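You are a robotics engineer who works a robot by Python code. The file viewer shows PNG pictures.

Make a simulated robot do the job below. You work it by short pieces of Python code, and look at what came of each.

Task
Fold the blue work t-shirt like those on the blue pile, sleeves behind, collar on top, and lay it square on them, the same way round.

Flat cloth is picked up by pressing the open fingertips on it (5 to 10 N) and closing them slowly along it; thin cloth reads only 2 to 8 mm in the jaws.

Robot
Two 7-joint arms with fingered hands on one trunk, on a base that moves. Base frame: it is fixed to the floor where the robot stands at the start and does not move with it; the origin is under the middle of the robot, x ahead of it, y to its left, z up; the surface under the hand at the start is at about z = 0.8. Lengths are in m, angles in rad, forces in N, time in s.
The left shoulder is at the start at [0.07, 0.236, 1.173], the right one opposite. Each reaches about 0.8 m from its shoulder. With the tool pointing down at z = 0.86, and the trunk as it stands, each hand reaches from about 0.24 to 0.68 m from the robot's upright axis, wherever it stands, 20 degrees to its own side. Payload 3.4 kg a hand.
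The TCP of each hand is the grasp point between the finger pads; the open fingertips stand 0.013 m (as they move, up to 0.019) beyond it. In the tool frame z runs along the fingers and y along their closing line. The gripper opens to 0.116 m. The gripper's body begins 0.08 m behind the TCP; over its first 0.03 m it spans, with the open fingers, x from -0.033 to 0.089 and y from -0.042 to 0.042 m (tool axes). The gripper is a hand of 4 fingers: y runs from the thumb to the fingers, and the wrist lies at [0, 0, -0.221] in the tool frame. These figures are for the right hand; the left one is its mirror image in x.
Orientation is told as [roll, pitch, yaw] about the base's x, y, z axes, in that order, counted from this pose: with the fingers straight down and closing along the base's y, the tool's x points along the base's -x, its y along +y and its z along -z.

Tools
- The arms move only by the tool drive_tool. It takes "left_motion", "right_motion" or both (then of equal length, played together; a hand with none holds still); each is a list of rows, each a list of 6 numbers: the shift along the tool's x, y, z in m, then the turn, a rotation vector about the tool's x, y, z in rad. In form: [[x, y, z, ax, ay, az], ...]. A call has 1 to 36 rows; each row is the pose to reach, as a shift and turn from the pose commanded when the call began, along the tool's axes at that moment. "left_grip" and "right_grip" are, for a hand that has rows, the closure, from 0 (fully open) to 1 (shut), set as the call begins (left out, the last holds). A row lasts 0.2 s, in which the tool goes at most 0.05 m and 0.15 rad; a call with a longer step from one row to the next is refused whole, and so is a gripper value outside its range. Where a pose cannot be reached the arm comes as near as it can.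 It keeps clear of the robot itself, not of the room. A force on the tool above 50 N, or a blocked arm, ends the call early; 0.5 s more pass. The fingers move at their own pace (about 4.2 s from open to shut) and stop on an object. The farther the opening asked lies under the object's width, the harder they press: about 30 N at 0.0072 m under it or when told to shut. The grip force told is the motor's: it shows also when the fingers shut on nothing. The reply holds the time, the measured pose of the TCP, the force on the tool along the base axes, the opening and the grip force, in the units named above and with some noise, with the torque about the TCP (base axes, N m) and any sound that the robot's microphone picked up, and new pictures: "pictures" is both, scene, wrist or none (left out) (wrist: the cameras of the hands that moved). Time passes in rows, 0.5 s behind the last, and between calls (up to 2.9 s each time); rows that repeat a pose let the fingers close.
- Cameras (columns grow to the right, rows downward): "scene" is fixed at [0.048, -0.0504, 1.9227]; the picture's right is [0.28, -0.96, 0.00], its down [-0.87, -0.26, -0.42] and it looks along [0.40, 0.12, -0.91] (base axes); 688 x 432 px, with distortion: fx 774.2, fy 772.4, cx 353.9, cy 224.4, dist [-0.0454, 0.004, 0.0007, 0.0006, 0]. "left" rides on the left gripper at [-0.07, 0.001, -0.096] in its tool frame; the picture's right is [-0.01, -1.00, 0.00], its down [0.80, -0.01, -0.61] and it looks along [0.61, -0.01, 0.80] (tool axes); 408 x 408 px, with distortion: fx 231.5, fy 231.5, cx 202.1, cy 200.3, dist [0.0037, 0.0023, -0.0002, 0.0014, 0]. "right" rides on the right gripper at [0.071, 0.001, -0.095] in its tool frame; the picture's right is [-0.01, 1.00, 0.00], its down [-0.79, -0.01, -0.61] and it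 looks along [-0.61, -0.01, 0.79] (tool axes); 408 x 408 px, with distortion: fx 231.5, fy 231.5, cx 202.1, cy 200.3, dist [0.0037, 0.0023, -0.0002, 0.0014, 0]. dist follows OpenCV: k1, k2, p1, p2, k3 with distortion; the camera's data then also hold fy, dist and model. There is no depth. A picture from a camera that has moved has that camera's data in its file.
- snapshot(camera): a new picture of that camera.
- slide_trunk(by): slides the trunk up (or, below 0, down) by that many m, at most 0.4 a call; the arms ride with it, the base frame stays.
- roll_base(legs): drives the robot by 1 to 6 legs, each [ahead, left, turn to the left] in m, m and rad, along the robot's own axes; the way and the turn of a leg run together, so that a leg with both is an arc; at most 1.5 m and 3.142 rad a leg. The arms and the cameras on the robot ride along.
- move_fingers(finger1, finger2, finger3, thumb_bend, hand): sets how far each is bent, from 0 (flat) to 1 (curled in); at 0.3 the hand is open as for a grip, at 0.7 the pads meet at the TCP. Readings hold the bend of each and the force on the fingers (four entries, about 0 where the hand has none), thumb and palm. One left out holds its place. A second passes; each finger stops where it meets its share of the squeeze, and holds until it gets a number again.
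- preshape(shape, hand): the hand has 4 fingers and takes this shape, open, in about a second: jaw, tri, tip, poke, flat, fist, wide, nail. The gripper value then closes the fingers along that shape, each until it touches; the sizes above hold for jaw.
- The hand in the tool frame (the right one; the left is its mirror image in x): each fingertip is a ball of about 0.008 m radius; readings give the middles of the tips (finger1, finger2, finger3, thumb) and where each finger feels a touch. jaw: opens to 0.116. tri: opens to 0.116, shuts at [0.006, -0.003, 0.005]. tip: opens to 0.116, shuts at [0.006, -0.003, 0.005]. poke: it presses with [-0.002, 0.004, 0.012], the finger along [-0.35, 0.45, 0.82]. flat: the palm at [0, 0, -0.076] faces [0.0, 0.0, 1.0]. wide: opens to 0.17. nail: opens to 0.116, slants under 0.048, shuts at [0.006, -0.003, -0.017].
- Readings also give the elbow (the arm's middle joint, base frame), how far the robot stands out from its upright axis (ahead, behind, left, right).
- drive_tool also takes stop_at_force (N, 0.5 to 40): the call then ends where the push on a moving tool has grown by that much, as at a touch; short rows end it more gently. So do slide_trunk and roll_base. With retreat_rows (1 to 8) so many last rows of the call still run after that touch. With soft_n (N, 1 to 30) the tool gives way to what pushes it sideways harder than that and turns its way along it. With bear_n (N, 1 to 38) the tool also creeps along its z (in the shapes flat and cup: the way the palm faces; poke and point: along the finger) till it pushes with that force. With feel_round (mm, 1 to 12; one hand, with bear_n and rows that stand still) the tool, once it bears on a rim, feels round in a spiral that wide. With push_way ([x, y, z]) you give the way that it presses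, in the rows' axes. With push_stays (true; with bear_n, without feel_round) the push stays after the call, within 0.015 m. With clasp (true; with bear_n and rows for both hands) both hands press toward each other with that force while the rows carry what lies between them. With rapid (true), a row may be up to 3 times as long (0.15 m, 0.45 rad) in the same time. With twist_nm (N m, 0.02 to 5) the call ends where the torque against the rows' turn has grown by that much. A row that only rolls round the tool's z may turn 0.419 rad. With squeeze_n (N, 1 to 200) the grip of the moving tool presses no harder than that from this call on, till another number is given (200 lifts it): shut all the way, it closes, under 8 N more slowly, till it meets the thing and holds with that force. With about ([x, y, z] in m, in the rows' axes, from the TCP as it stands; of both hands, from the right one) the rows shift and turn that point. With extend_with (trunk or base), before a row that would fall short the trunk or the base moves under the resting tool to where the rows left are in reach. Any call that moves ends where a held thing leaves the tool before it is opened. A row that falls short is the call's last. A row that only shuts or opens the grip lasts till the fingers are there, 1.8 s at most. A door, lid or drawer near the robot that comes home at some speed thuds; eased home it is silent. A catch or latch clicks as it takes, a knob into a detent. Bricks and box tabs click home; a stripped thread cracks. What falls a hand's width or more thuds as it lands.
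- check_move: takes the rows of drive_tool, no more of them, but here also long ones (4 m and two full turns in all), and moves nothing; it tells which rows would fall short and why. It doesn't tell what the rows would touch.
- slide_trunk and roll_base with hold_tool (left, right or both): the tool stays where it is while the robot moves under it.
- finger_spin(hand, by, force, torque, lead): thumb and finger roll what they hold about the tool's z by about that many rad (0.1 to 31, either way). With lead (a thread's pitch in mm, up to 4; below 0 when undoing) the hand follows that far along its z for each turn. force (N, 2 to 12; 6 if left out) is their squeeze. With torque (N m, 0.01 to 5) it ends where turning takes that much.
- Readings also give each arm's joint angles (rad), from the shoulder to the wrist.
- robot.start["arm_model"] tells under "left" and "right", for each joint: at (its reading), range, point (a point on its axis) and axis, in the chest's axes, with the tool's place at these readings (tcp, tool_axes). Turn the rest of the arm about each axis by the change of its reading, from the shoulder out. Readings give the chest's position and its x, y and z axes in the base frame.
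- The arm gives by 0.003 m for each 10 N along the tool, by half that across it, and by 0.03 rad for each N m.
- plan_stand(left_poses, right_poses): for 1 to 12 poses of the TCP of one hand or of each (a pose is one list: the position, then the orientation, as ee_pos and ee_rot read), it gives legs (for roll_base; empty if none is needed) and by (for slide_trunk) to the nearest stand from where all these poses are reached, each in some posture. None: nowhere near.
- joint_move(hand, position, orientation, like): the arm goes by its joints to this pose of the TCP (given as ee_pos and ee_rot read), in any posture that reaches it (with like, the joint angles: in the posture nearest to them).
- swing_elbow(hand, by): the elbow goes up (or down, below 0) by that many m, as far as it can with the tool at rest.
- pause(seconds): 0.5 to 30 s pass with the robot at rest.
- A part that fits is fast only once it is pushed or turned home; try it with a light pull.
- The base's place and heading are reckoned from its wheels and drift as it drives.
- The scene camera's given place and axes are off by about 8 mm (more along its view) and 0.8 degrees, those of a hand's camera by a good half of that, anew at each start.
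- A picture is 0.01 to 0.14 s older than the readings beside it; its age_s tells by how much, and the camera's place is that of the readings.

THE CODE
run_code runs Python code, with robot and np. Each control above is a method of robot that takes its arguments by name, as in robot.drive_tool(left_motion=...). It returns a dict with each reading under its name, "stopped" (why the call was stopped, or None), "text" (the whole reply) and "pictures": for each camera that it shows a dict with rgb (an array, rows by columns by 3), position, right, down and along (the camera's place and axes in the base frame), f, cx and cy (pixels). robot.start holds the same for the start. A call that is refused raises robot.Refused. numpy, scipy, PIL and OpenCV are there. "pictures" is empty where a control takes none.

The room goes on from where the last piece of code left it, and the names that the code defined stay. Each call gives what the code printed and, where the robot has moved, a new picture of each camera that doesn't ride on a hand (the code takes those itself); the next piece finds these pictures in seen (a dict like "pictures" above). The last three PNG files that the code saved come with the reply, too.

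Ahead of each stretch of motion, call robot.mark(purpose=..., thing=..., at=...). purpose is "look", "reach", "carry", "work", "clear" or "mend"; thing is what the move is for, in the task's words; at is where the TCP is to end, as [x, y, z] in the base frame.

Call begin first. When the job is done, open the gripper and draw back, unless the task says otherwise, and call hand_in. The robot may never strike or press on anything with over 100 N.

Request:
begin()

```text
The code runs in /workdir/runs/start0.
clock: 0.0
left_ee_pos: [0.4603, 0.255, 1.1142]
left_ee_rot: [0.0, 0.002, 0.0]
left_contact_force: [0.0, 0.0, 0.0]
left_wrist_torque: [0.0, 0.0, 0.0]
left_gripper_width: 0.116
left_finger_force: 0.0
left_shape: jaw
left_bend: [0.3, 0.3, 0.3, 0.3]
left_finger forces: [0.1, 0.0, 0.0, 0.0, 0.1, 0.0]
left_fingertips: [[-0.0188, 0.0667, 0.0062], [0.0192, 0.0661, 0.0048], [0.0192, -0.0666, 0.0047], [-0.0184, -0.0663, 0.0053]]
left_joint angles: [2.29, 0.918, -1.976, 1.719, -1.131, 1.693, -0.831]
left_elbow: [0.218, 0.437, 1.288]
right_ee_pos: [0.4434, -0.1205, 1.041]
right_ee_rot: [0.0, 0.002, 0.0]
right_contact_force: [0.0, 0.0, 0.0]
right_wrist_torque: [0.0, 0.0, 0.0]
right_gripper_width: 0.116
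right_finger_force: 0.0
right_shape: jaw
right_bend: [0.3, 0.3, 0.3, 0.3]
right_finger forces: [0.1, 0.0, 0.0, 0.0, 0.0, 0.1]
right_fingertips: [[0.0193, 0.0661, 0.005], [-0.0196, 0.0653, 0.0046], [-0.0188, -0.0663, 0.0049], [0.0188, -0.0656, 0.0054]]
right_joint angles: [2.32, 0.55, -2.169, 1.829, -0.99, 1.304, 2.576]
right_elbow: [0.261, -0.359, 1.328]
trunk travel left (down, up): [-0.679, 0.261]
robot x, y, heading: [-0.0031, 0.0048, -0.004]
stands out: [0.56, 0.26, 0.51, 0.43]
chest position: [0.0032, 0.0006, 1.1728]
chest axes: [[1.0, 0.0, -0.0027], [0.0, 1.0, -0.0005], [0.0027, 0.0005, 1.0]]
at 0 s; pictures: scene
```

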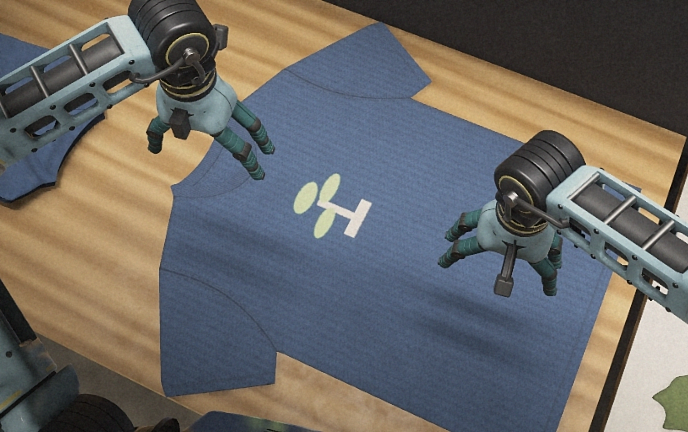

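```python
import numpy as np, cv2
from PIL import Image
print(robot.start.keys())
print({k:v for k,v in robot.start.items() if k not in('pictures','text')})
P={}
for c in ['scene','left','right']:
    r=robot.snapshot(camera=c)
    p=r['pictures'][c]; P[c]=p
    print(c,{k:v for k,v in p.items() if k!='rgb'})
    Image.fromarray(p['rgb']).resize((p['rgb'].shape[1]*2,p['rgb'].shape[0]*2),Image.LANCZOS).save(c+'0.png')
```

```text
dict_keys(['stopped', 'text', 'clock', 'left_ee_pos', 'left_ee_rot', 'left_contact_force', 'left_wrist_torque', 'left_gripper_width', 'left_finger_force', 'left_shape', 'left_bend', 'left_finger forces', 'left_fingertips', 'left_joint angles', 'left_elbow', 'right_ee_pos', 'right_ee_rot', 'right_contact_force', 'right_wrist_torque', 'right_gripper_width', 'right_finger_force', 'right_shape', 'right_bend', 'right_finger forces', 'right_fingertips', 'right_joint angles', 'right_elbow', 'trunk travel left (down, up)', 'robot x, y, heading', 'stands out', 'chest position', 'chest axes', 'pictures', 'arm_model'])
{'stopped': None, 'clock': 0.0, 'left_ee_pos': [0.4603, 0.255, 1.1142], 'left_ee_rot': [0.0, 0.002, 0.0], 'left_contact_force': [0.0, 0.0, 0.0], 'left_wrist_torque': [0.0, 0.0, 0.0], 'left_gripper_width': 0.116, 'left_finger_force': 0.0, 'left_shape': 'jaw', 'left_bend': [0.3, 0.3, 0.3, 0.3], 'left_finger forces': [0.1, 0.0, 0.0, 0.0, 0.1, 0.0], 'left_fingertips': [[-0.0188, 0.0667, 0.0062], [0.0192, 0.0661, 0.0048], [0.0192, -0.0666, 0.0047], [-0.0184, -0.0663, 0.0053]], 'left_joint angles': [2.29, 0.918, -1.976, 1.719, -1.131, 1.693, -0.831], 'left_elbow': [0.218, 0.437, 1.288], 'right_ee_pos': [0.4434, -0.1205, 1.041], 'right_ee_rot': [0.0, 0.002, 0.0], 'right_contact_force': [0.0, 0.0, 0.0], 'right_wrist_torque': [0.0, 0.0, 0.0], 'right_gripper_width':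 0.116, 'right_finger_force': 0.0, 'right_shape': 'jaw', 'right_bend': [0.3, 0.3, 0.3, 0.3], 'right_finger forces': [0.1, 0.0, 0.0, 0.0, 0.0, 0.1], 'right_fingertips': [[0.0193, 0.0661, 0.005], [-0.0196, 0.0653, 0.0046], [-0.0188, -0.0663, 0.0049], [0.0188, -0.0656, 0.0054]], 'right_joint angles': [2.32, 0.55, -2.169, 1.829, -0.99, 1.304, 2.576], 'right_elbow': [0.261, -0.359, 1.328], 'trunk travel left (down, up)': [-0.679, 0.261], 'robot x, y, heading': [-0.0031, 0.0048, -0.004], 'stands out': [0.56, 0.26, 0.51, 0.43], 'chest position': [0.0032, 0.0006, 1.1728], 'chest axes': [[1.0, 0.0, -0.0027], [0.0, 1.0, -0.0005], [0.0027, 0.0005, 1.0]], 'arm_model': {'left': {'at': [2.29005, 0.91804, -1.97659, 1.7188, -1.1315, 1.69332, -0.83095], 'range': [[-1.15192, 2.96706], [-0.40143, 2.56563], [-2.56563, 2.56563], [0.03491, 2.51327], [-2.86234, 2.86234], [-2.00713, 2.00713], [-3.00197, 3.00197]], 'point': [[0.0668, 0.1686, 0.0004], [0.0668, 0.2355, 0.0004], [0.1042, 0.3007, 0.0334], [0.2147, 0.4367, 0.1156], [0.3022, 0.3919, 0.1399], [0.4534, 0.2538, 0.1656], [0.4536, 0.2538, 0.1106]], 'axis': [[0.0, -1.0, -0.0005], [-0.6609, -0.0004, 0.7505], [-0.4559, -0.7942, -0.4018], [0.3719, 0.2402, -0.8966], [-0.7326, 0.6691, -0.1246], [0.6741, 0.7386, 0.0031], [-0.004, -0.0006, 1.0]], 'slides': [False, False, False, False, False, False, False], 'tcp': [0.4542, 0.2539, -0.0558], 'tool_axes': [[-1.0, -0.0001, -0.004], [-0.0001, 1.0, 0.0006], [0.004, 0.0006, -1.0]]}, 'right': {'at': [2.31972, 0.54978, -2.16944, 1.82876, -0.98925, 1.30376, 2.57576], 'range': [[-1.15192, 2.96706], [-0.40143, 2.56563], [-2.56563, 2.56563], [0.03491, 2.51327], [-2.86234, 2.86234], [-2.00713, 2.00713], [-3.00197, 3.00197]], 'point': [[0.0668, -0.1698, 0.0002], [0.0668, -0.2367, 0.0002], [0.1179, -0.2795, 0.0479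], [0.2573, -0.3594, 0.156], [0.33, -0.2897, 0.1459], [0.4369, -0.1216, 0.092], [0.4371, -0.1216, 0.037]], 'axis': [[0.0, -1.0, -0.0005], [0.6829, 0.0004, -0.7305], [0.6229, -0.5228, 0.582], [-0.349, 0.4802, 0.8048], [0.518, 0.8145, -0.2613], [-0.8443, 0.5359, -0.0033], [0.0042, 0.0004, -1.0]], 'slides': [False, False, False, False, False, False, False], 'tcp': [0.4378, -0.1215, -0.1295], 'tool_axes': [[-1.0, -0.0003, -0.0042], [-0.0003, 1.0, 0.0004], [0.0042, 0.0004, -1.0]]}}}
scene {'position': array([ 0.048 , -0.0504,  1.9227]), 'right': array([ 0.2823, -0.9593,  0.    ]), 'down': array([-0.8708, -0.2562, -0.4196]), 'along': array([ 0.4026,  0.1185, -0.9077]), 'f': 774.2, 'cx': 353.9, 'cy': 224.4, 'fy': 772.4, 'dist': array([-0.0454,  0.004 ,  0.0007,  0.0006,  0.    ]), 'model': 'radial', 'age_s': 0.098}
left {'position': array([0.53  , 0.2555, 1.2095]), 'right': array([ 9.6e-03, -1.0e+00,  1.0e-04]), 'down': array([-0.7942, -0.0076,  0.6077]), 'along': array([-0.6077, -0.006 , -0.7942]), 'f': 231.5, 'cx': 202.1, 'cy': 200.3, 'fy': 231.5, 'dist': array([ 0.0037,  0.0023, -0.0002,  0.0014,  0.    ]), 'model': 'radial', 'age_s': 0.021}
right {'position': array([ 0.3732, -0.1199,  1.1362]), 'right': array([ 8.3e-03,  1.0e+00, -4.0e-04]), 'down': array([ 0.7955, -0.0063,  0.6059]), 'along': array([ 0.6058, -0.0054, -0.7955]), 'f': 231.5, 'cx': 202.1, 'cy': 200.3, 'fy': 231.5, 'dist': array([ 0.0037,  0.0023, -0.0002,  0.0014,  0.    ]), 'model': 'radial', 'age_s': 0.048}
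at 0 s; pictures: scene0.png, left0.png, right0.png
```

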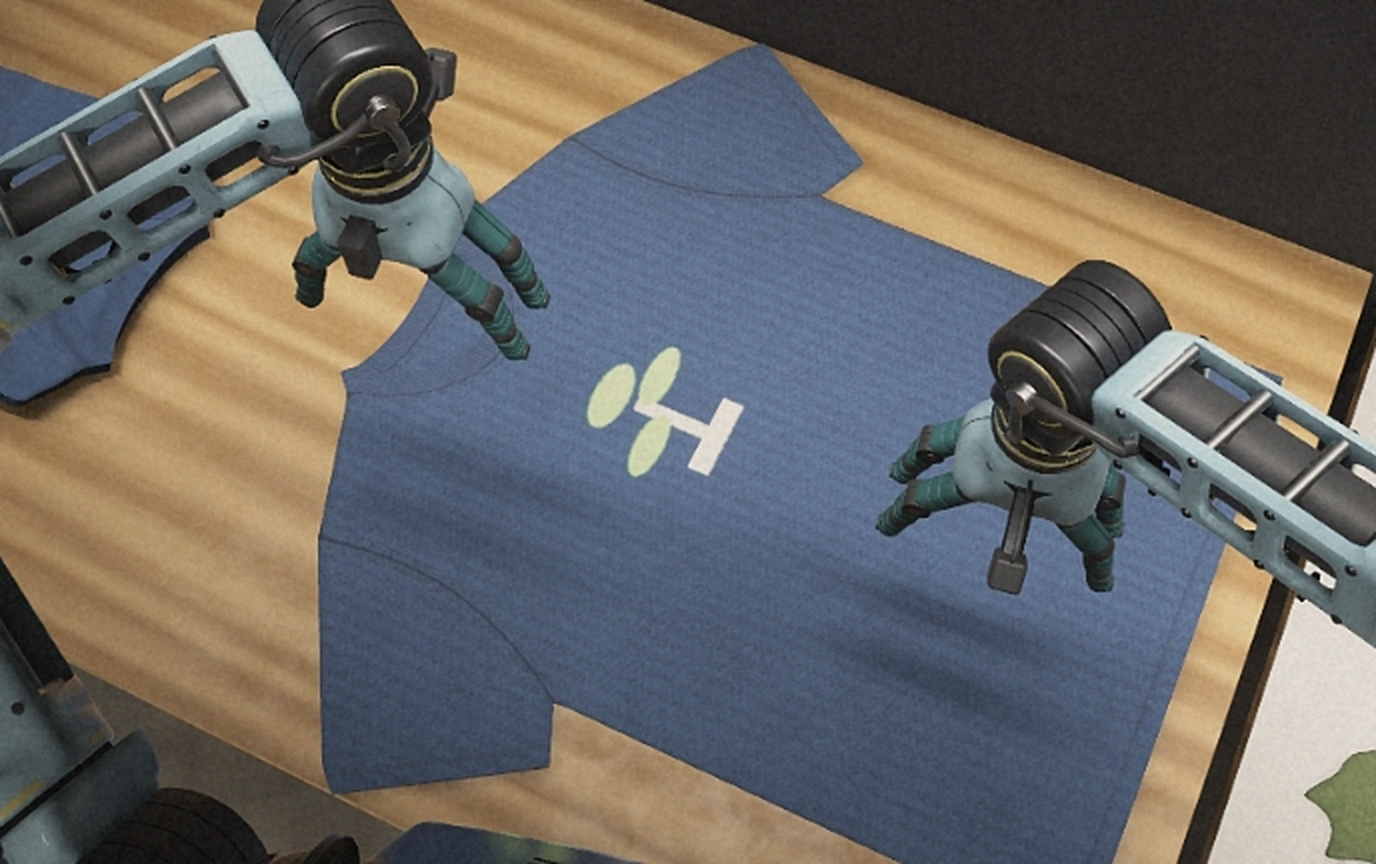

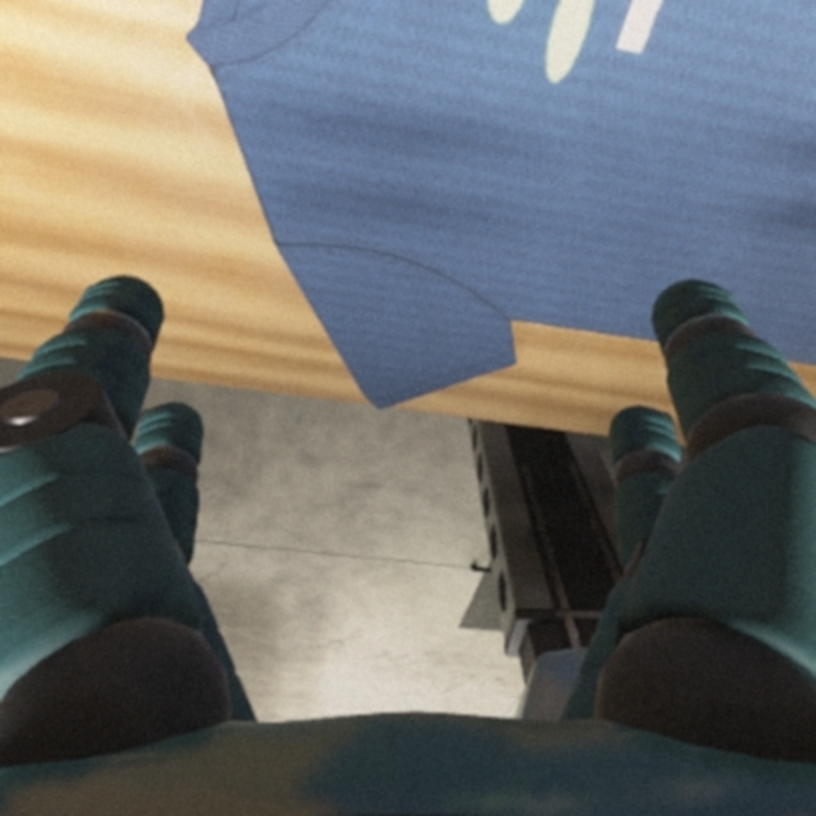

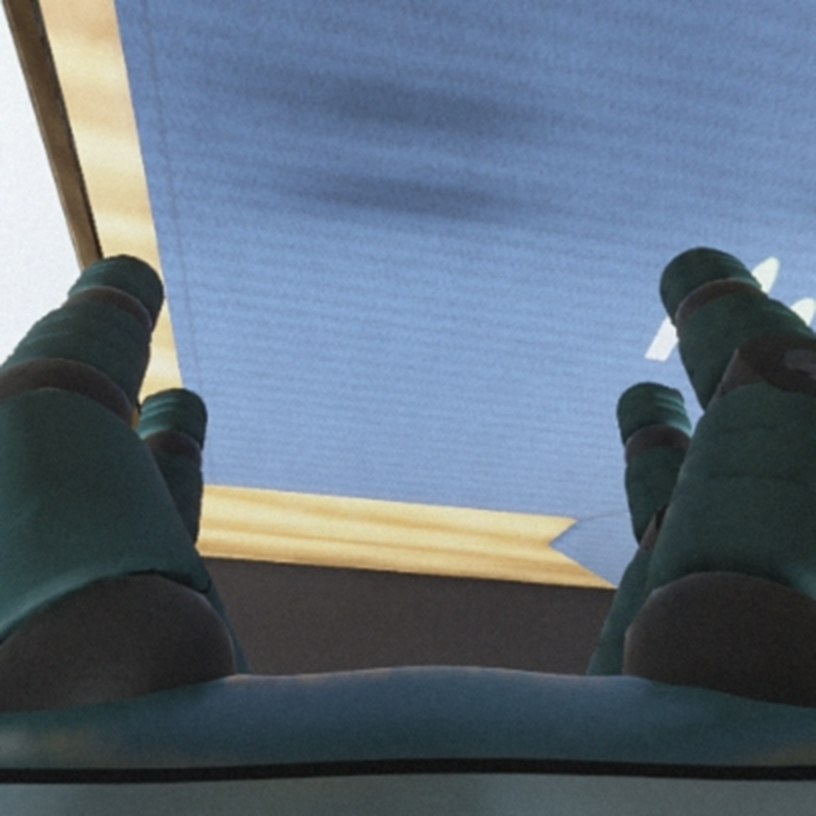

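```python
from scipy.spatial.transform import Rotation as R
def K(p): return np.array([[p['f'],0,p['cx']],[0,p.get('fy',p['f']),p['cy']],[0,0,1.]])
def ray(p,uv):
    uv=np.array(uv,float).reshape(-1,1,2)
    n=cv2.undistortPoints(uv,K(p),np.array(p['dist'])).reshape(-1,2)
    d=n[:,:1]*np.array(p['right'])+n[:,1:]*np.array(p['down'])+np.array(p['along'])
    return d
def unp(p,uv,z=0.8):
    d=ray(p,uv); o=np.array(p['position'])
    return o+d*((z-o[2])/d[:,2:3])
def proj(p,X):
    X=np.array(X,float).reshape(-1,3)-np.array(p['position'])
    C=np.stack([X@np.array(p['right']),X@np.array(p['down']),X@np.array(p['along'])],1)
    x=C[:,0]/C[:,2];y=C[:,1]/C[:,2]
    k1,k2,p1,p2,k3=p['dist'];r2=x*x+y*y
    s=1+k1*r2+k2*r2*r2+k3*r2**3
    xd=x*s+2*p1*x*y+p2*(r2+2*x*x); yd=y*s+p1*(r2+2*y*y)+2*p2*x*y
    uv=np.stack([p['f']*xd+p['cx'],p.get('fy',p['f'])*yd+p['cy']],1)
    uv[(C[:,2]<=0)|(r2>3)]=-1000
    return uv
def ortho(p,z=0.8,xr=(0.1,1.0),yr=(-0.5,0.9),s=1000,name=None,grid=True):
    H=int((xr[1]-xr[0])*s);W=int((yr[1]-yr[0])*s)
    xs=xr[1]-np.arange(H)/s; ys=yr[1]-np.arange(W)/s
    X,Y=np.meshgrid(xs,ys,indexing='ij')
    uv=proj(p,np.stack([X.ravel(),Y.ravel(),np.full(X.size,z)],1)).astype(np.float32)
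    im=cv2.remap(np.ascontiguousarray(p['rgb']),uv[:,0].reshape(H,W),uv[:,1].reshape(H,W),cv2.INTER_CUBIC)
    if grid:
        ov=im.copy()
        for x in np.arange(np.ceil(xr[0]*10-1e-6)/10,xr[1]+1e-6,0.1):
            r=int(round((xr[1]-x)*s)); cv2.line(ov,(0,r),(W,r),(255,255,255),1); cv2.putText(im,'%.1f'%x,(2,r-2),0,0.45,(255,0,0),1);cv2.putText(ov,'%.1f'%x,(2,r-2),0,0.45,(255,0,0),1)
        for y in np.arange(np.ceil(yr[0]*10-1e-6)/10,yr[1]+1e-6,0.1):
            c=int(round((yr[1]-y)*s)); cv2.line(ov,(c,0),(c,H),(255,255,255),1); cv2.putText(im,'%.1f'%y,(c+2,12),0,0.45,(255,0,0),1);cv2.putText(ov,'%.1f'%y,(c+2,12),0,0.45,(255,0,0),1)
        im=cv2.addWeighted(im,0.7,ov,0.3,0)
    if name: Image.fromarray(im).save(name)
    return im
ortho(P['scene'],name='o_s.png'); ortho(P['left'],name='o_l.png'); ortho(P['right'],name='o_r.png')
pts={'farsleeve_top':(764,44),'farsleeve_bot':(862,162),'far_pit':(824,196),'far_sh':(570,137),'near_neck':(343,373),'near_sh':(320,538),'nearsleeve_top':(331,793),'nearsleeve_bot':(550,766),'near_pit':(553,702),'farhem':(1282,378),'hem1':(1225,545),'hem2':(1114,862),'nearside':(900,862),'tabcorner':(1372,272),'tabfar':(645,0),'tabnear':(340,797),'tabnear2':(80,668),'pile1':(210,232),'pile2':(112,365),'pile3':(20,403),'pile4':(0,66),'pile5':(90,96)}
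for k,v in pts.items(): print(k,unp(P['scene'],np.array(v)/2-0.25).round(3))
```

```text
farsleeve_top [[0.952 0.163 0.8  ]]
farsleeve_bot [[0.851 0.046 0.8  ]]
far_pit [[0.807 0.068 0.8  ]]
far_sh [[0.804 0.299 0.8  ]]
near_neck [[0.528 0.403 0.8  ]]
near_sh [[0.387 0.365 0.8  ]]
nearsleeve_top [[0.204 0.282 0.8  ]]
nearsleeve_bot [[0.268 0.135 0.8  ]]
near_pit [[0.314 0.148 0.8  ]]
farhem [[ 0.741 -0.337  0.8  ]]
hem1 [[ 0.581 -0.314  0.8  ]]
hem2 [[ 0.315 -0.274  0.8  ]]
nearside [[ 0.273 -0.127  0.8  ]]
tabcorner [[ 0.866 -0.399  0.8  ]]
tabfar [[0.971 0.283 0.8  ]]
tabnear [[0.203 0.274 0.8  ]]
tabnear2 [[0.237 0.5   0.8  ]]
pile1 [[0.623 0.566 0.8  ]]
pile2 [[0.481 0.59  0.8  ]]
pile3 [[0.427 0.648 0.8  ]]
pile4 [[0.735 0.828 0.8  ]]
pile5 [[0.727 0.732 0.8  ]]
at 0 s; pictures: o_s.png, o_l.png, o_r.png
```

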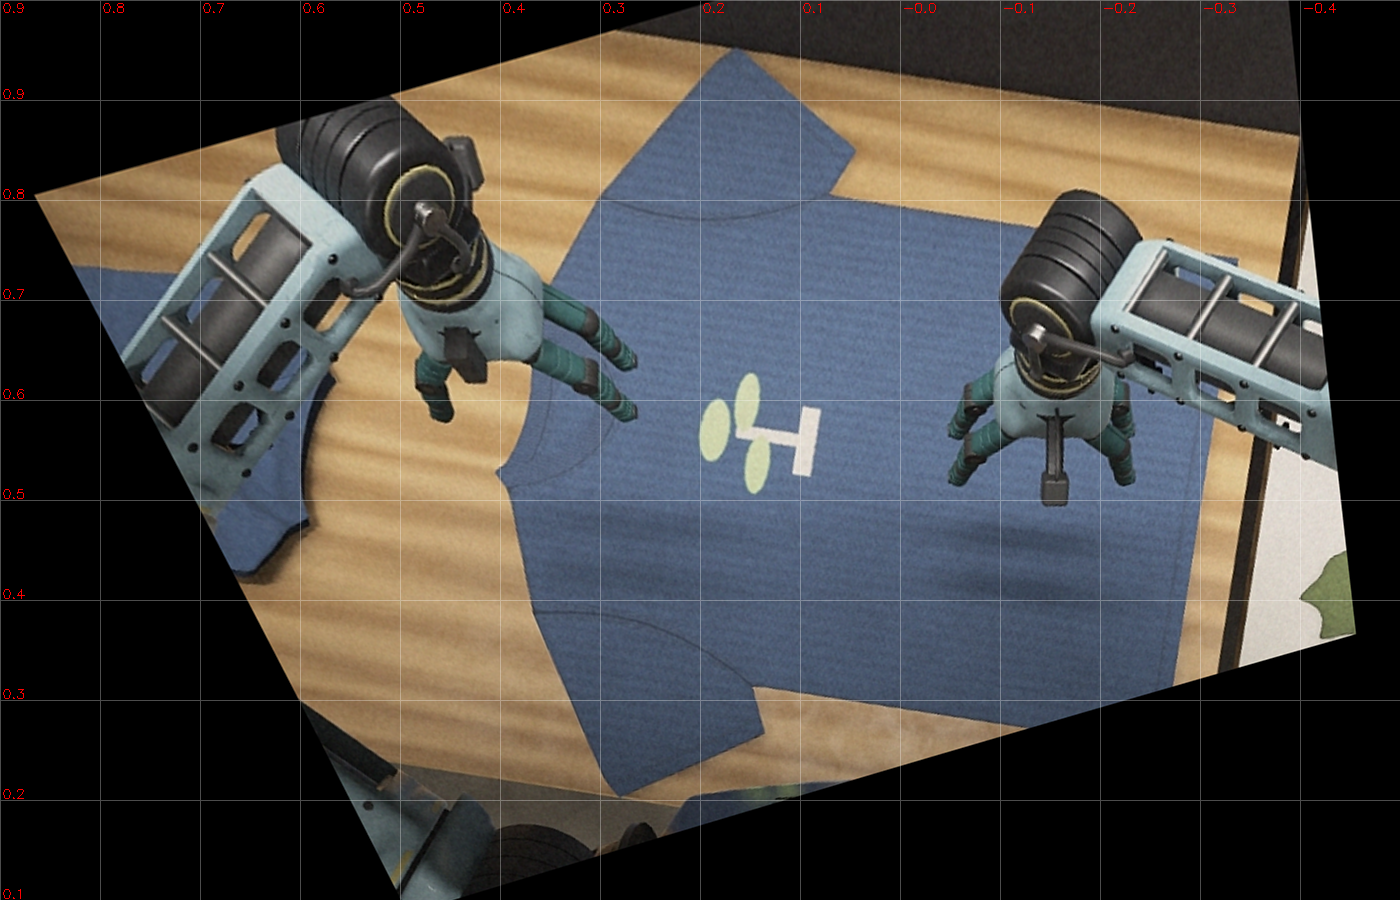

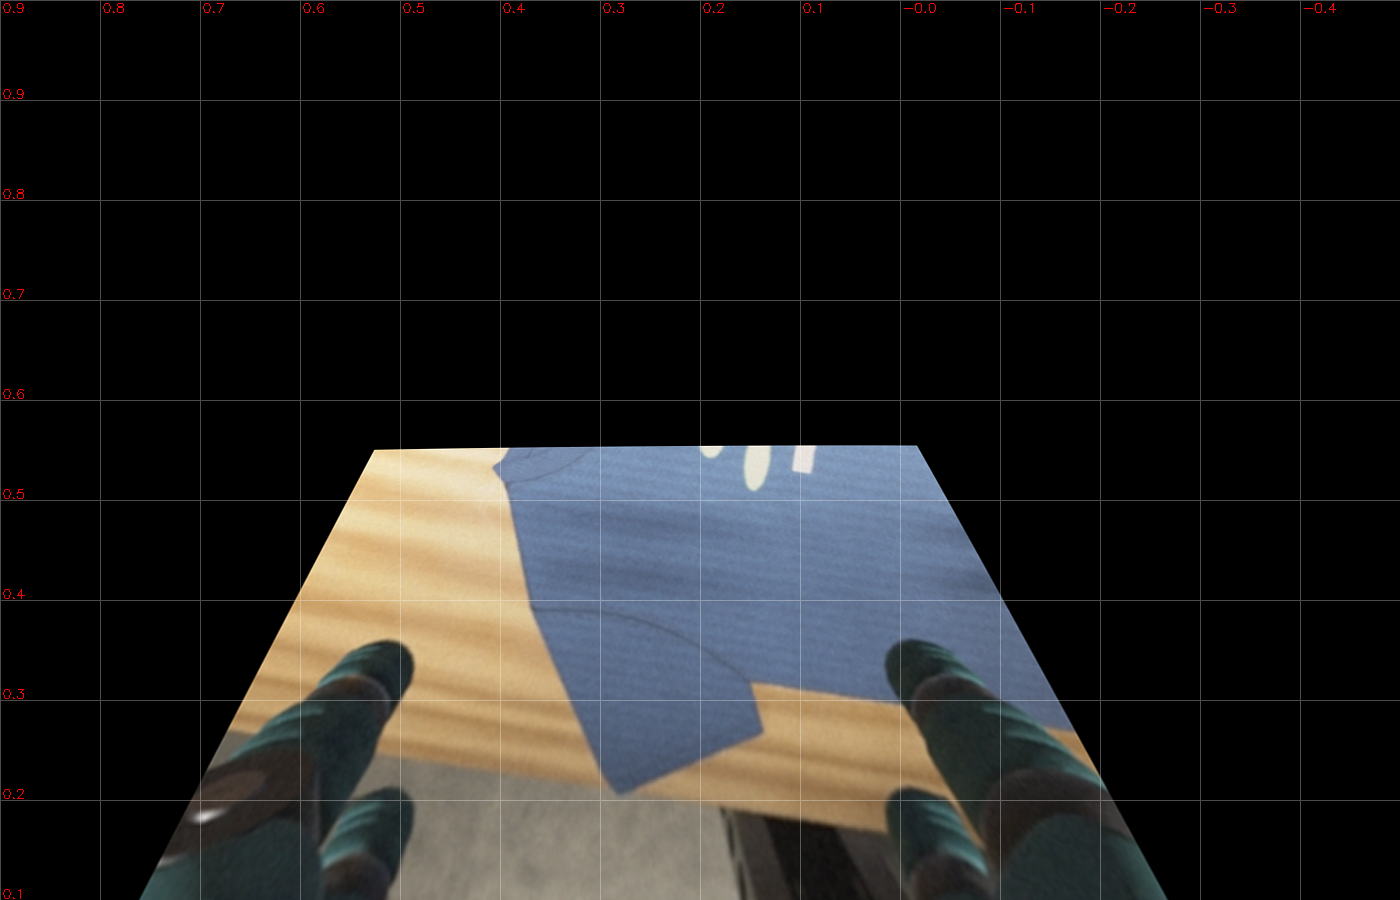

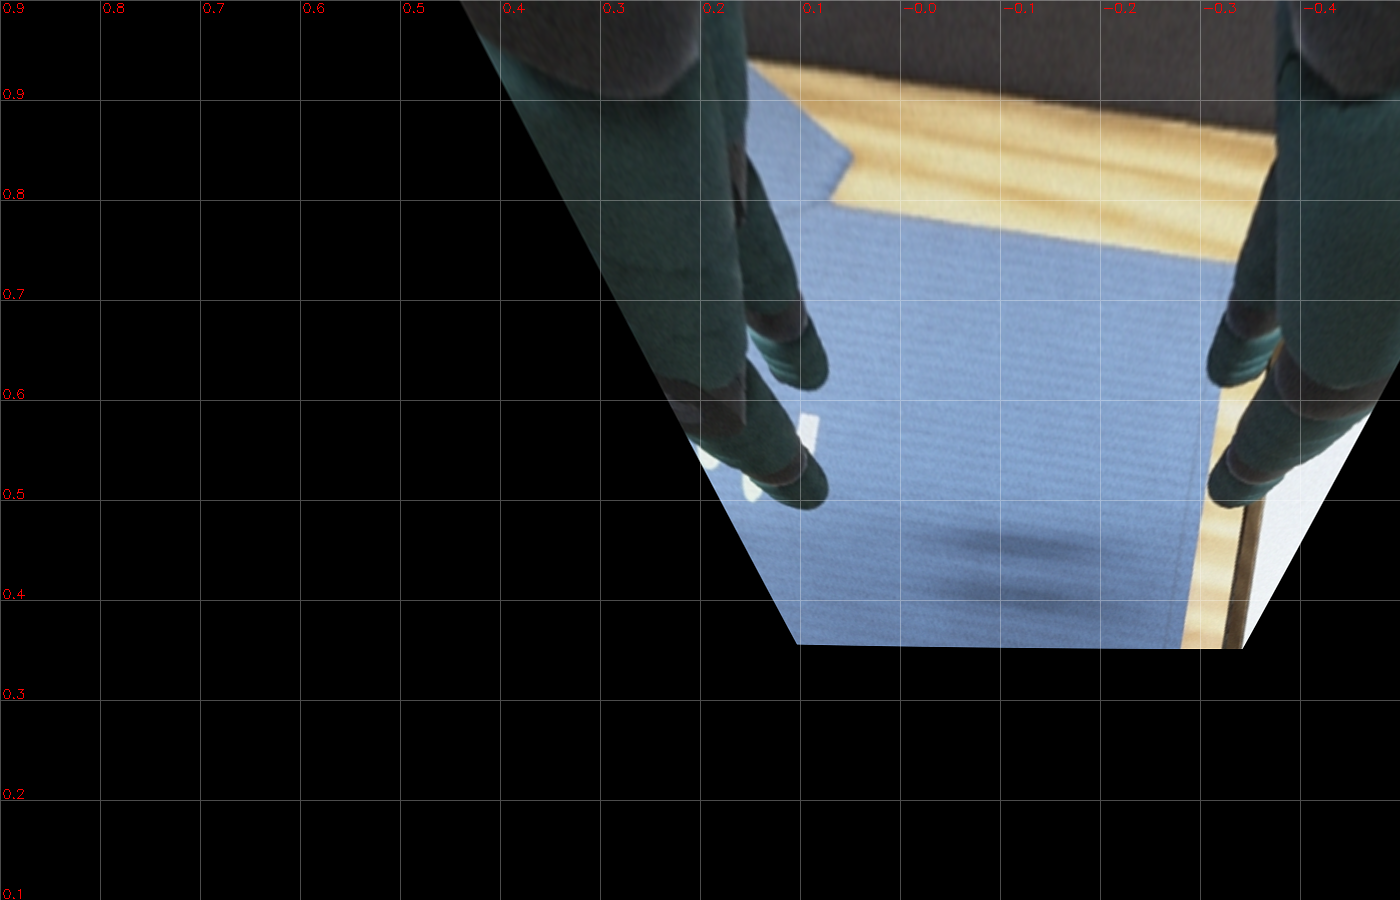

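```python
R0=np.diag([-1.,1,-1])
def Rm(rpy): return R.from_euler('xyz',rpy).as_matrix()@R0
def rpy_of(M): return R.from_matrix(M@R0.T).as_euler('xyz')
S={'last':robot.start}
def cur(h):
    r=S['last']; return np.array(r[h+'_ee_pos'],float),Rm(r[h+'_ee_rot'])
def rows_of(h,poses):
    p0,M0=cur(h)
    return [list(map(float,np.r_[M0.T@(np.array(p)-p0),R.from_matrix(M0.T@M).as_rotvec()])) for p,M in poses]
def slerp(M0,M1,t): return M0@R.from_rotvec(R.from_matrix(M0.T@M1).as_rotvec()*t).as_matrix()
def ease(n,a=0.25):
    t=np.linspace(0,1,401); v=np.minimum(1,np.minimum(t,1-t)/a+0.15); s=np.r_[0,np.cumsum((v[1:]+v[:-1])/2)]; s/=s[-1]
    return np.interp(np.arange(1,n+1)/n,t,s)
def stepmax(h,poses):
    p,M=cur(h); a=b=0
    for q,N in poses:
        a=max(a,np.linalg.norm(np.array(q)-p)); b=max(b,np.linalg.norm(R.from_matrix(M.T@N).as_rotvec())); p,M=np.array(q),N
    return a,b
def line(h,p1,M1,n,via=None):
    p0,M0=cur(h); out=[]
    C=np.array([p0]+([] if via is None else [np.array(v,float) for v in via])+[np.array(p1,float)])
    for t in ease(n):
        Q=C.copy()
        while len(Q)>1: Q=Q[:-1]*(1-t)+Q[1:]*t
        out.append((Q[0],slerp(M0,M1,t)))
    return out
def show(r,hs=('left','right')):
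    print('t',r['clock'],'stopped',r['stopped'])
    for h in hs: print(h,r[h+'_ee_pos'],r[h+'_ee_rot'],'F',r[h+'_contact_force'],'w',r[h+'_gripper_width'],'gf',r[h+'_finger_force'],'elbow',r[h+'_elbow'],'q',r[h+'_joint angles'])
    print('base',r['robot x, y, heading'],'chest',r['chest position'])
def drive(L=None,Rr=None,quiet=False,**kw):
    if L is not None: kw['left_motion']=rows_of('left',L)
    if Rr is not None: kw['right_motion']=rows_of('right',Rr)
    r=robot.drive_tool(**kw); S['last']=r
    if not quiet: show(r)
    return r
def check(L=None,Rr=None):
    kw={}
    if L is not None: kw['left_motion']=rows_of('left',L)
    if Rr is not None: kw['right_motion']=rows_of('right',Rr)
    r=robot.check_move(**kw); print(r['text']); return r
def snap(c,name=None,k=2):
    p=robot.snapshot(camera=c)['pictures'][c]
    if name: Image.fromarray(p['rgb']).resize((p['rgb'].shape[1]*k,p['rgb'].shape[0]*k),Image.LANCZOS).save(name)
    return p
tgt=[0.52,0.53,1.15]
L=line('left',tgt,Rm([0,0,-1.65]),16)
print(stepmax('left',L)); r=check(L)
```

```text
(np.float64(0.021637958268136557), np.float64(0.12585819403316914))
left hand would fall short: row 13, 14, 15, 16 (row 13: joint 7 at its end (1 is at the shoulder); short by 0.011 m and 0.07 rad; another posture of the arm reaches the last pose; with extend_with the robot looks for a place from which the rows are in reach)
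left fingertips at the last pose, as now bent (base frame): [[0.583, 0.505, 1.146], [0.586, 0.543, 1.146], [0.454, 0.554, 1.146], [0.451, 0.516, 1.146]]
at 0 s; pictures: scene
```

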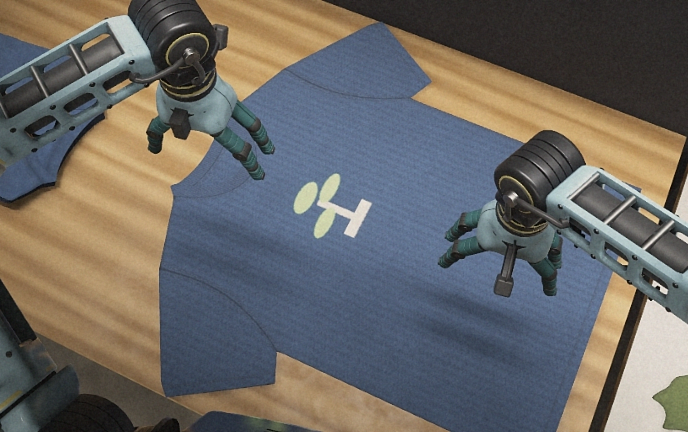

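```python
from scipy.optimize import least_squares
AM=robot.start['arm_model']
def fk(h,q):
    m=AM[h]; Rr=np.eye(3); t=np.zeros(3); pts=[]
    for i in range(7):
        a=np.array(m['axis'][i]); a=a/np.linalg.norm(a); p=np.array(m['point'][i])
        pts.append(Rr@p+t)
        Ri=R.from_rotvec(a*(q[i]-m['at'][i])).as_matrix()
        t=Rr@(p-Ri@p)+t; Rr=Rr@Ri
    return Rr@np.array(m['tcp'])+t, Rr@np.array(m['tool_axes']).T, np.array(pts)
p,M,pts=fk('left',AM['left']['at']); print(p,M.round(3))
print('upper',np.linalg.norm(pts[3]-pts[1]),'fore',np.linalg.norm(pts[5]-pts[3]))
q=np.array(AM['left']['at'])
for e in [0.035,0.2,0.4,0.6,1.0,2.5]:
    q[3]=e; pts=fk('left',q)[2]; print(e,np.linalg.norm(pts[5]-pts[1]))
for tgt,rpy in [([0.62,0.68,1.15],[0,-0.6,0]),([0.60,0.66,1.15],[0,-0.55,-0.15]),([0.56,0.56,1.15],[0,-0.3,-1.0])]:
    L=line('left',tgt,Rm(rpy),16); print(stepmax('left',L)); r=check(L)
```

```text
[ 0.4542  0.2539 -0.0558] [[-1.    -0.     0.004]
 [-0.     1.     0.001]
 [-0.004  0.001 -1.   ]]
upper 0.27500343634216645 fore 0.30484438653188284
0.035 0.5779072035991387
0.2 0.5798477328764793
0.4 0.5769266012279229
0.6 0.5682566289827207
1.0 0.5340767451141579
2.5 0.2381308246012107
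(np.float64(0.03473864850199757), np.float64(0.0459191456903128))
left hand would fall short: row 13, 14, 15, 16 (row 13: the arm is stretched; short by 0.025 m and 0.035 rad; no clear posture reaches the last pose from here; it does with the base 0.071 m ahead and 0.071 to the left; it does with the tool turned by [0.297, -0.367, 0.209] rad about the base axes; with extend_with the robot looks for a place from which the rows are in reach)
left fingertips at the last pose, as now bent (base frame): [[0.637, 0.745, 1.158], [0.606, 0.745, 1.136], [0.606, 0.613, 1.136], [0.637, 0.613, 1.158]]
(np.float64(0.032792535604411685), np.float64(0.0435938315863073))
left hand would fall short: row 13, 14, 15, 16 (row 13: the arm is stretched; short by 0.014 m and 0.017 rad; no clear posture reaches the last pose from here; it does with the base 0.071 m ahead and 0.071 to the left; it does with the tool turned by [0.262, -0.419, 0.192] rad about the base axes; with extend_with the robot looks for a place from which the rows are in reach)
left fingertips at the last pose, as now bent (base frame): [[0.627, 0.722, 1.157], [0.595, 0.727, 1.137], [0.575, 0.596, 1.137], [0.607, 0.591, 1.157]]
(np.float64(0.024627965060447198), np.float64(0.07939704400017214))
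left hand would fall short: row 13, 14, 15, 16 (row 13: the arm is stretched; short by 0.005 m and 0.017 rad; no clear posture reaches the last pose from here; it does with the base 0.071 m ahead and 0.071 to the left; it does with the tool turned by [0.262, -0.419, 0.157] rad about the base axes; with extend_with the robot looks for a place from which the rows are in reach)
left fingertips at the last pose, as now bent (base frame): [[0.625, 0.579, 1.152], [0.605, 0.609, 1.141], [0.494, 0.538, 1.14], [0.514, 0.507, 1.152]]
at 0 s; pictures: scene
```

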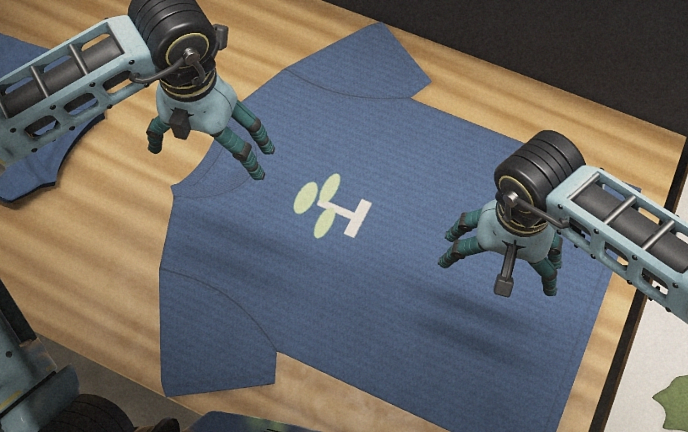

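```python
L=line('left',[0.56,0.66,1.15],Rm([0.35,-0.6,0]),14); print(stepmax('left',L)); r=check(L)
if 'short' not in r['text'].split('\n')[0]:
    robot.mark(purpose='look',thing='the blue pile',at=[0.56,0.66,1.15])
    r=drive(L)
    P1={'left':snap('left','l1.png'),'scene':snap('scene')}
    ortho(P1['left'],z=0.82,xr=(0.2,1.1),yr=(0.3,1.3),name='o_l.png')
```

```text
(np.float64(0.036493390707346196), np.float64(0.06047008058957064))
every row is in reach
left fingertips at the last pose, as now bent (base frame): [[0.564, 0.723, 1.176], [0.533, 0.723, 1.155], [0.558, 0.599, 1.118], [0.59, 0.599, 1.139]]
t 4.1 stopped None
left [0.5588, 0.6597, 1.1503] [0.351, -0.599, -0.002] F [-1.1, 0.3, -1.4] w 0.116 gf 0.1 elbow [0.162, 0.488, 1.236] q [2.281, 1.25, -2.039, 1.058, -1.721, 1.211, -1.688]
right [0.4431, -0.1202, 1.0411] [-0.002, 0.002, 0.0] F [0.0, -0.1, -0.3] w 0.116 gf 0.1 elbow [0.261, -0.359, 1.329] q [2.32, 0.552, -2.171, 1.829, -0.99, 1.304, 2.574]
base [-0.0031, 0.0048, -0.004] chest [0.0029, 0.0015, 1.1733]
at 4 s; pictures: scene, l1.png, o_l.png
```

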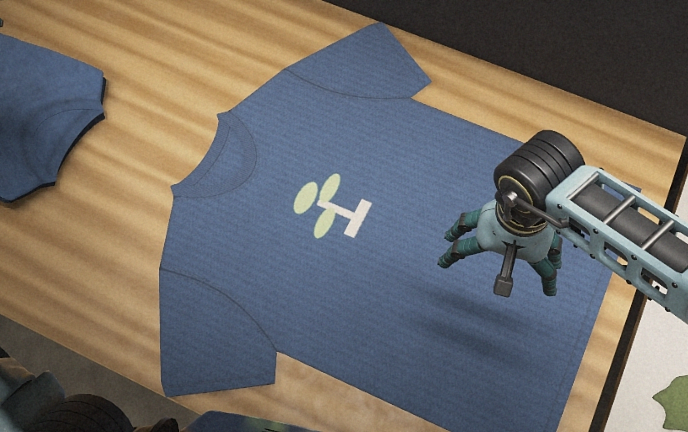

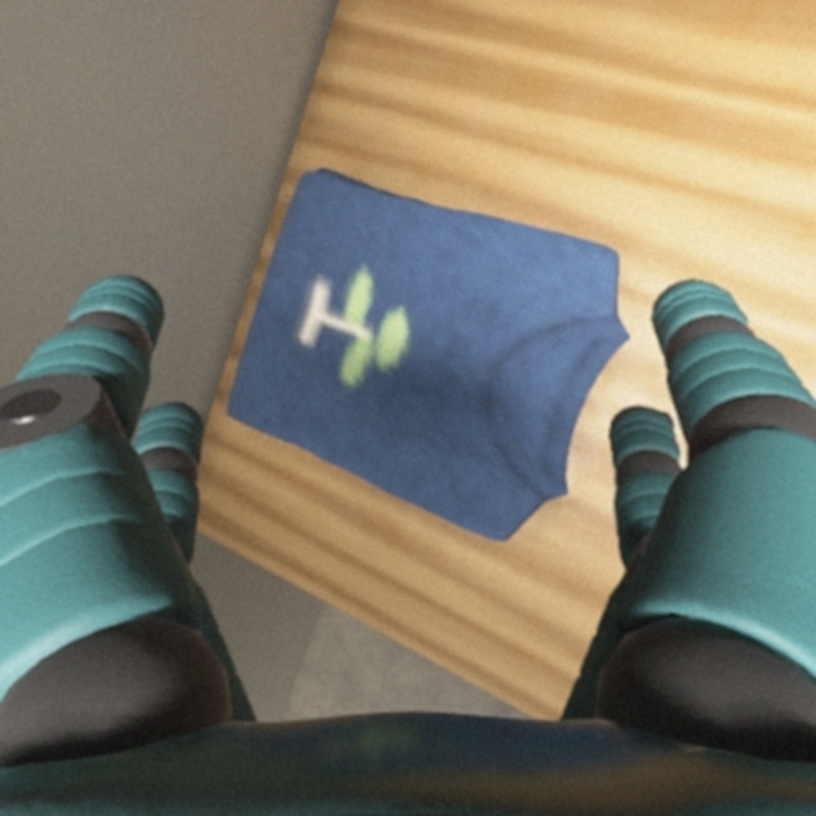

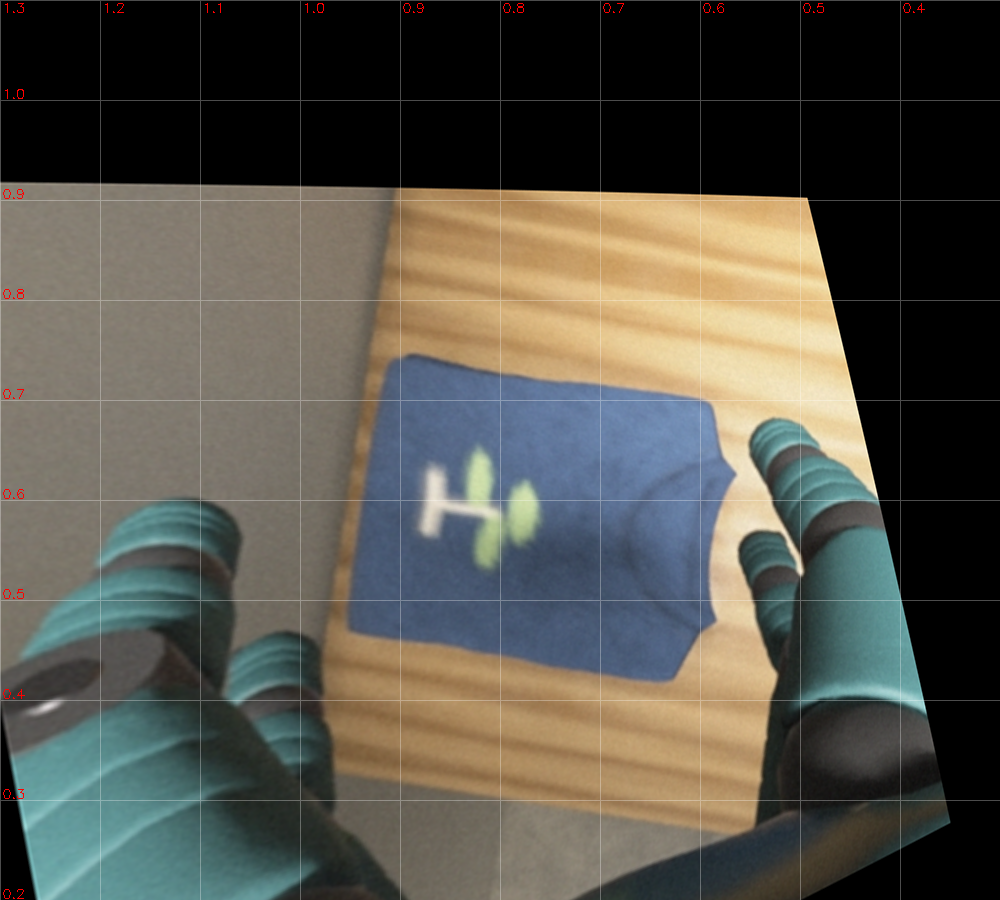

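```python
def avg(c,n=6):
    ps=[robot.snapshot(camera=c)['pictures'][c] for _ in range(n)]
    p=dict(ps[-1]); p['rgb']=np.mean([q['rgb'].astype(float) for q in ps],0).round().astype(np.uint8); return p
P1={'left':avg('left'),'scene':avg('scene')}
def crop(p,box,k,name,gain=1.0):
    im=np.clip(p['rgb'].astype(float)*gain,0,255).astype(np.uint8)
    Image.fromarray(im).crop(box).resize(((box[2]-box[0])*k,(box[3]-box[1])*k),Image.BICUBIC).save(name)
crop(P1['scene'],(0,0,300,240),4,'a.png',1.4)
crop(P1['left'],(60,40,360,380),3,'b.png',1.2)
ortho(P1['scene'],name='c.png')
def tri(obs):
    A=np.zeros((3,3));b=np.zeros(3)
    for p,uv in obs:
        d=ray(p,uv)[0]; d/=np.linalg.norm(d); Q=np.eye(3)-np.outer(d,d); A+=Q; b+=Q@np.array(p['position'])
    X=np.linalg.solve(A,b); return X,[ (proj(p,X)[0]-np.array(uv)).round(1) for p,uv in obs]
print(unp(P1['left'],[(160,305),(143,355)],0.0))
print(unp(P1['left'],[(169,0),(98,262),(270,358)],0.8))
```

```text
[[-0.21793885  1.10890827  0.        ]
 [-0.56524193  1.15606299  0.        ]]
[[0.92745415 0.91718339 0.8       ]
 [0.32480219 0.98189611 0.8       ]
 [0.25617862 0.55914784 0.8       ]]
at 4 s; pictures: a.png, b.png, c.png
```

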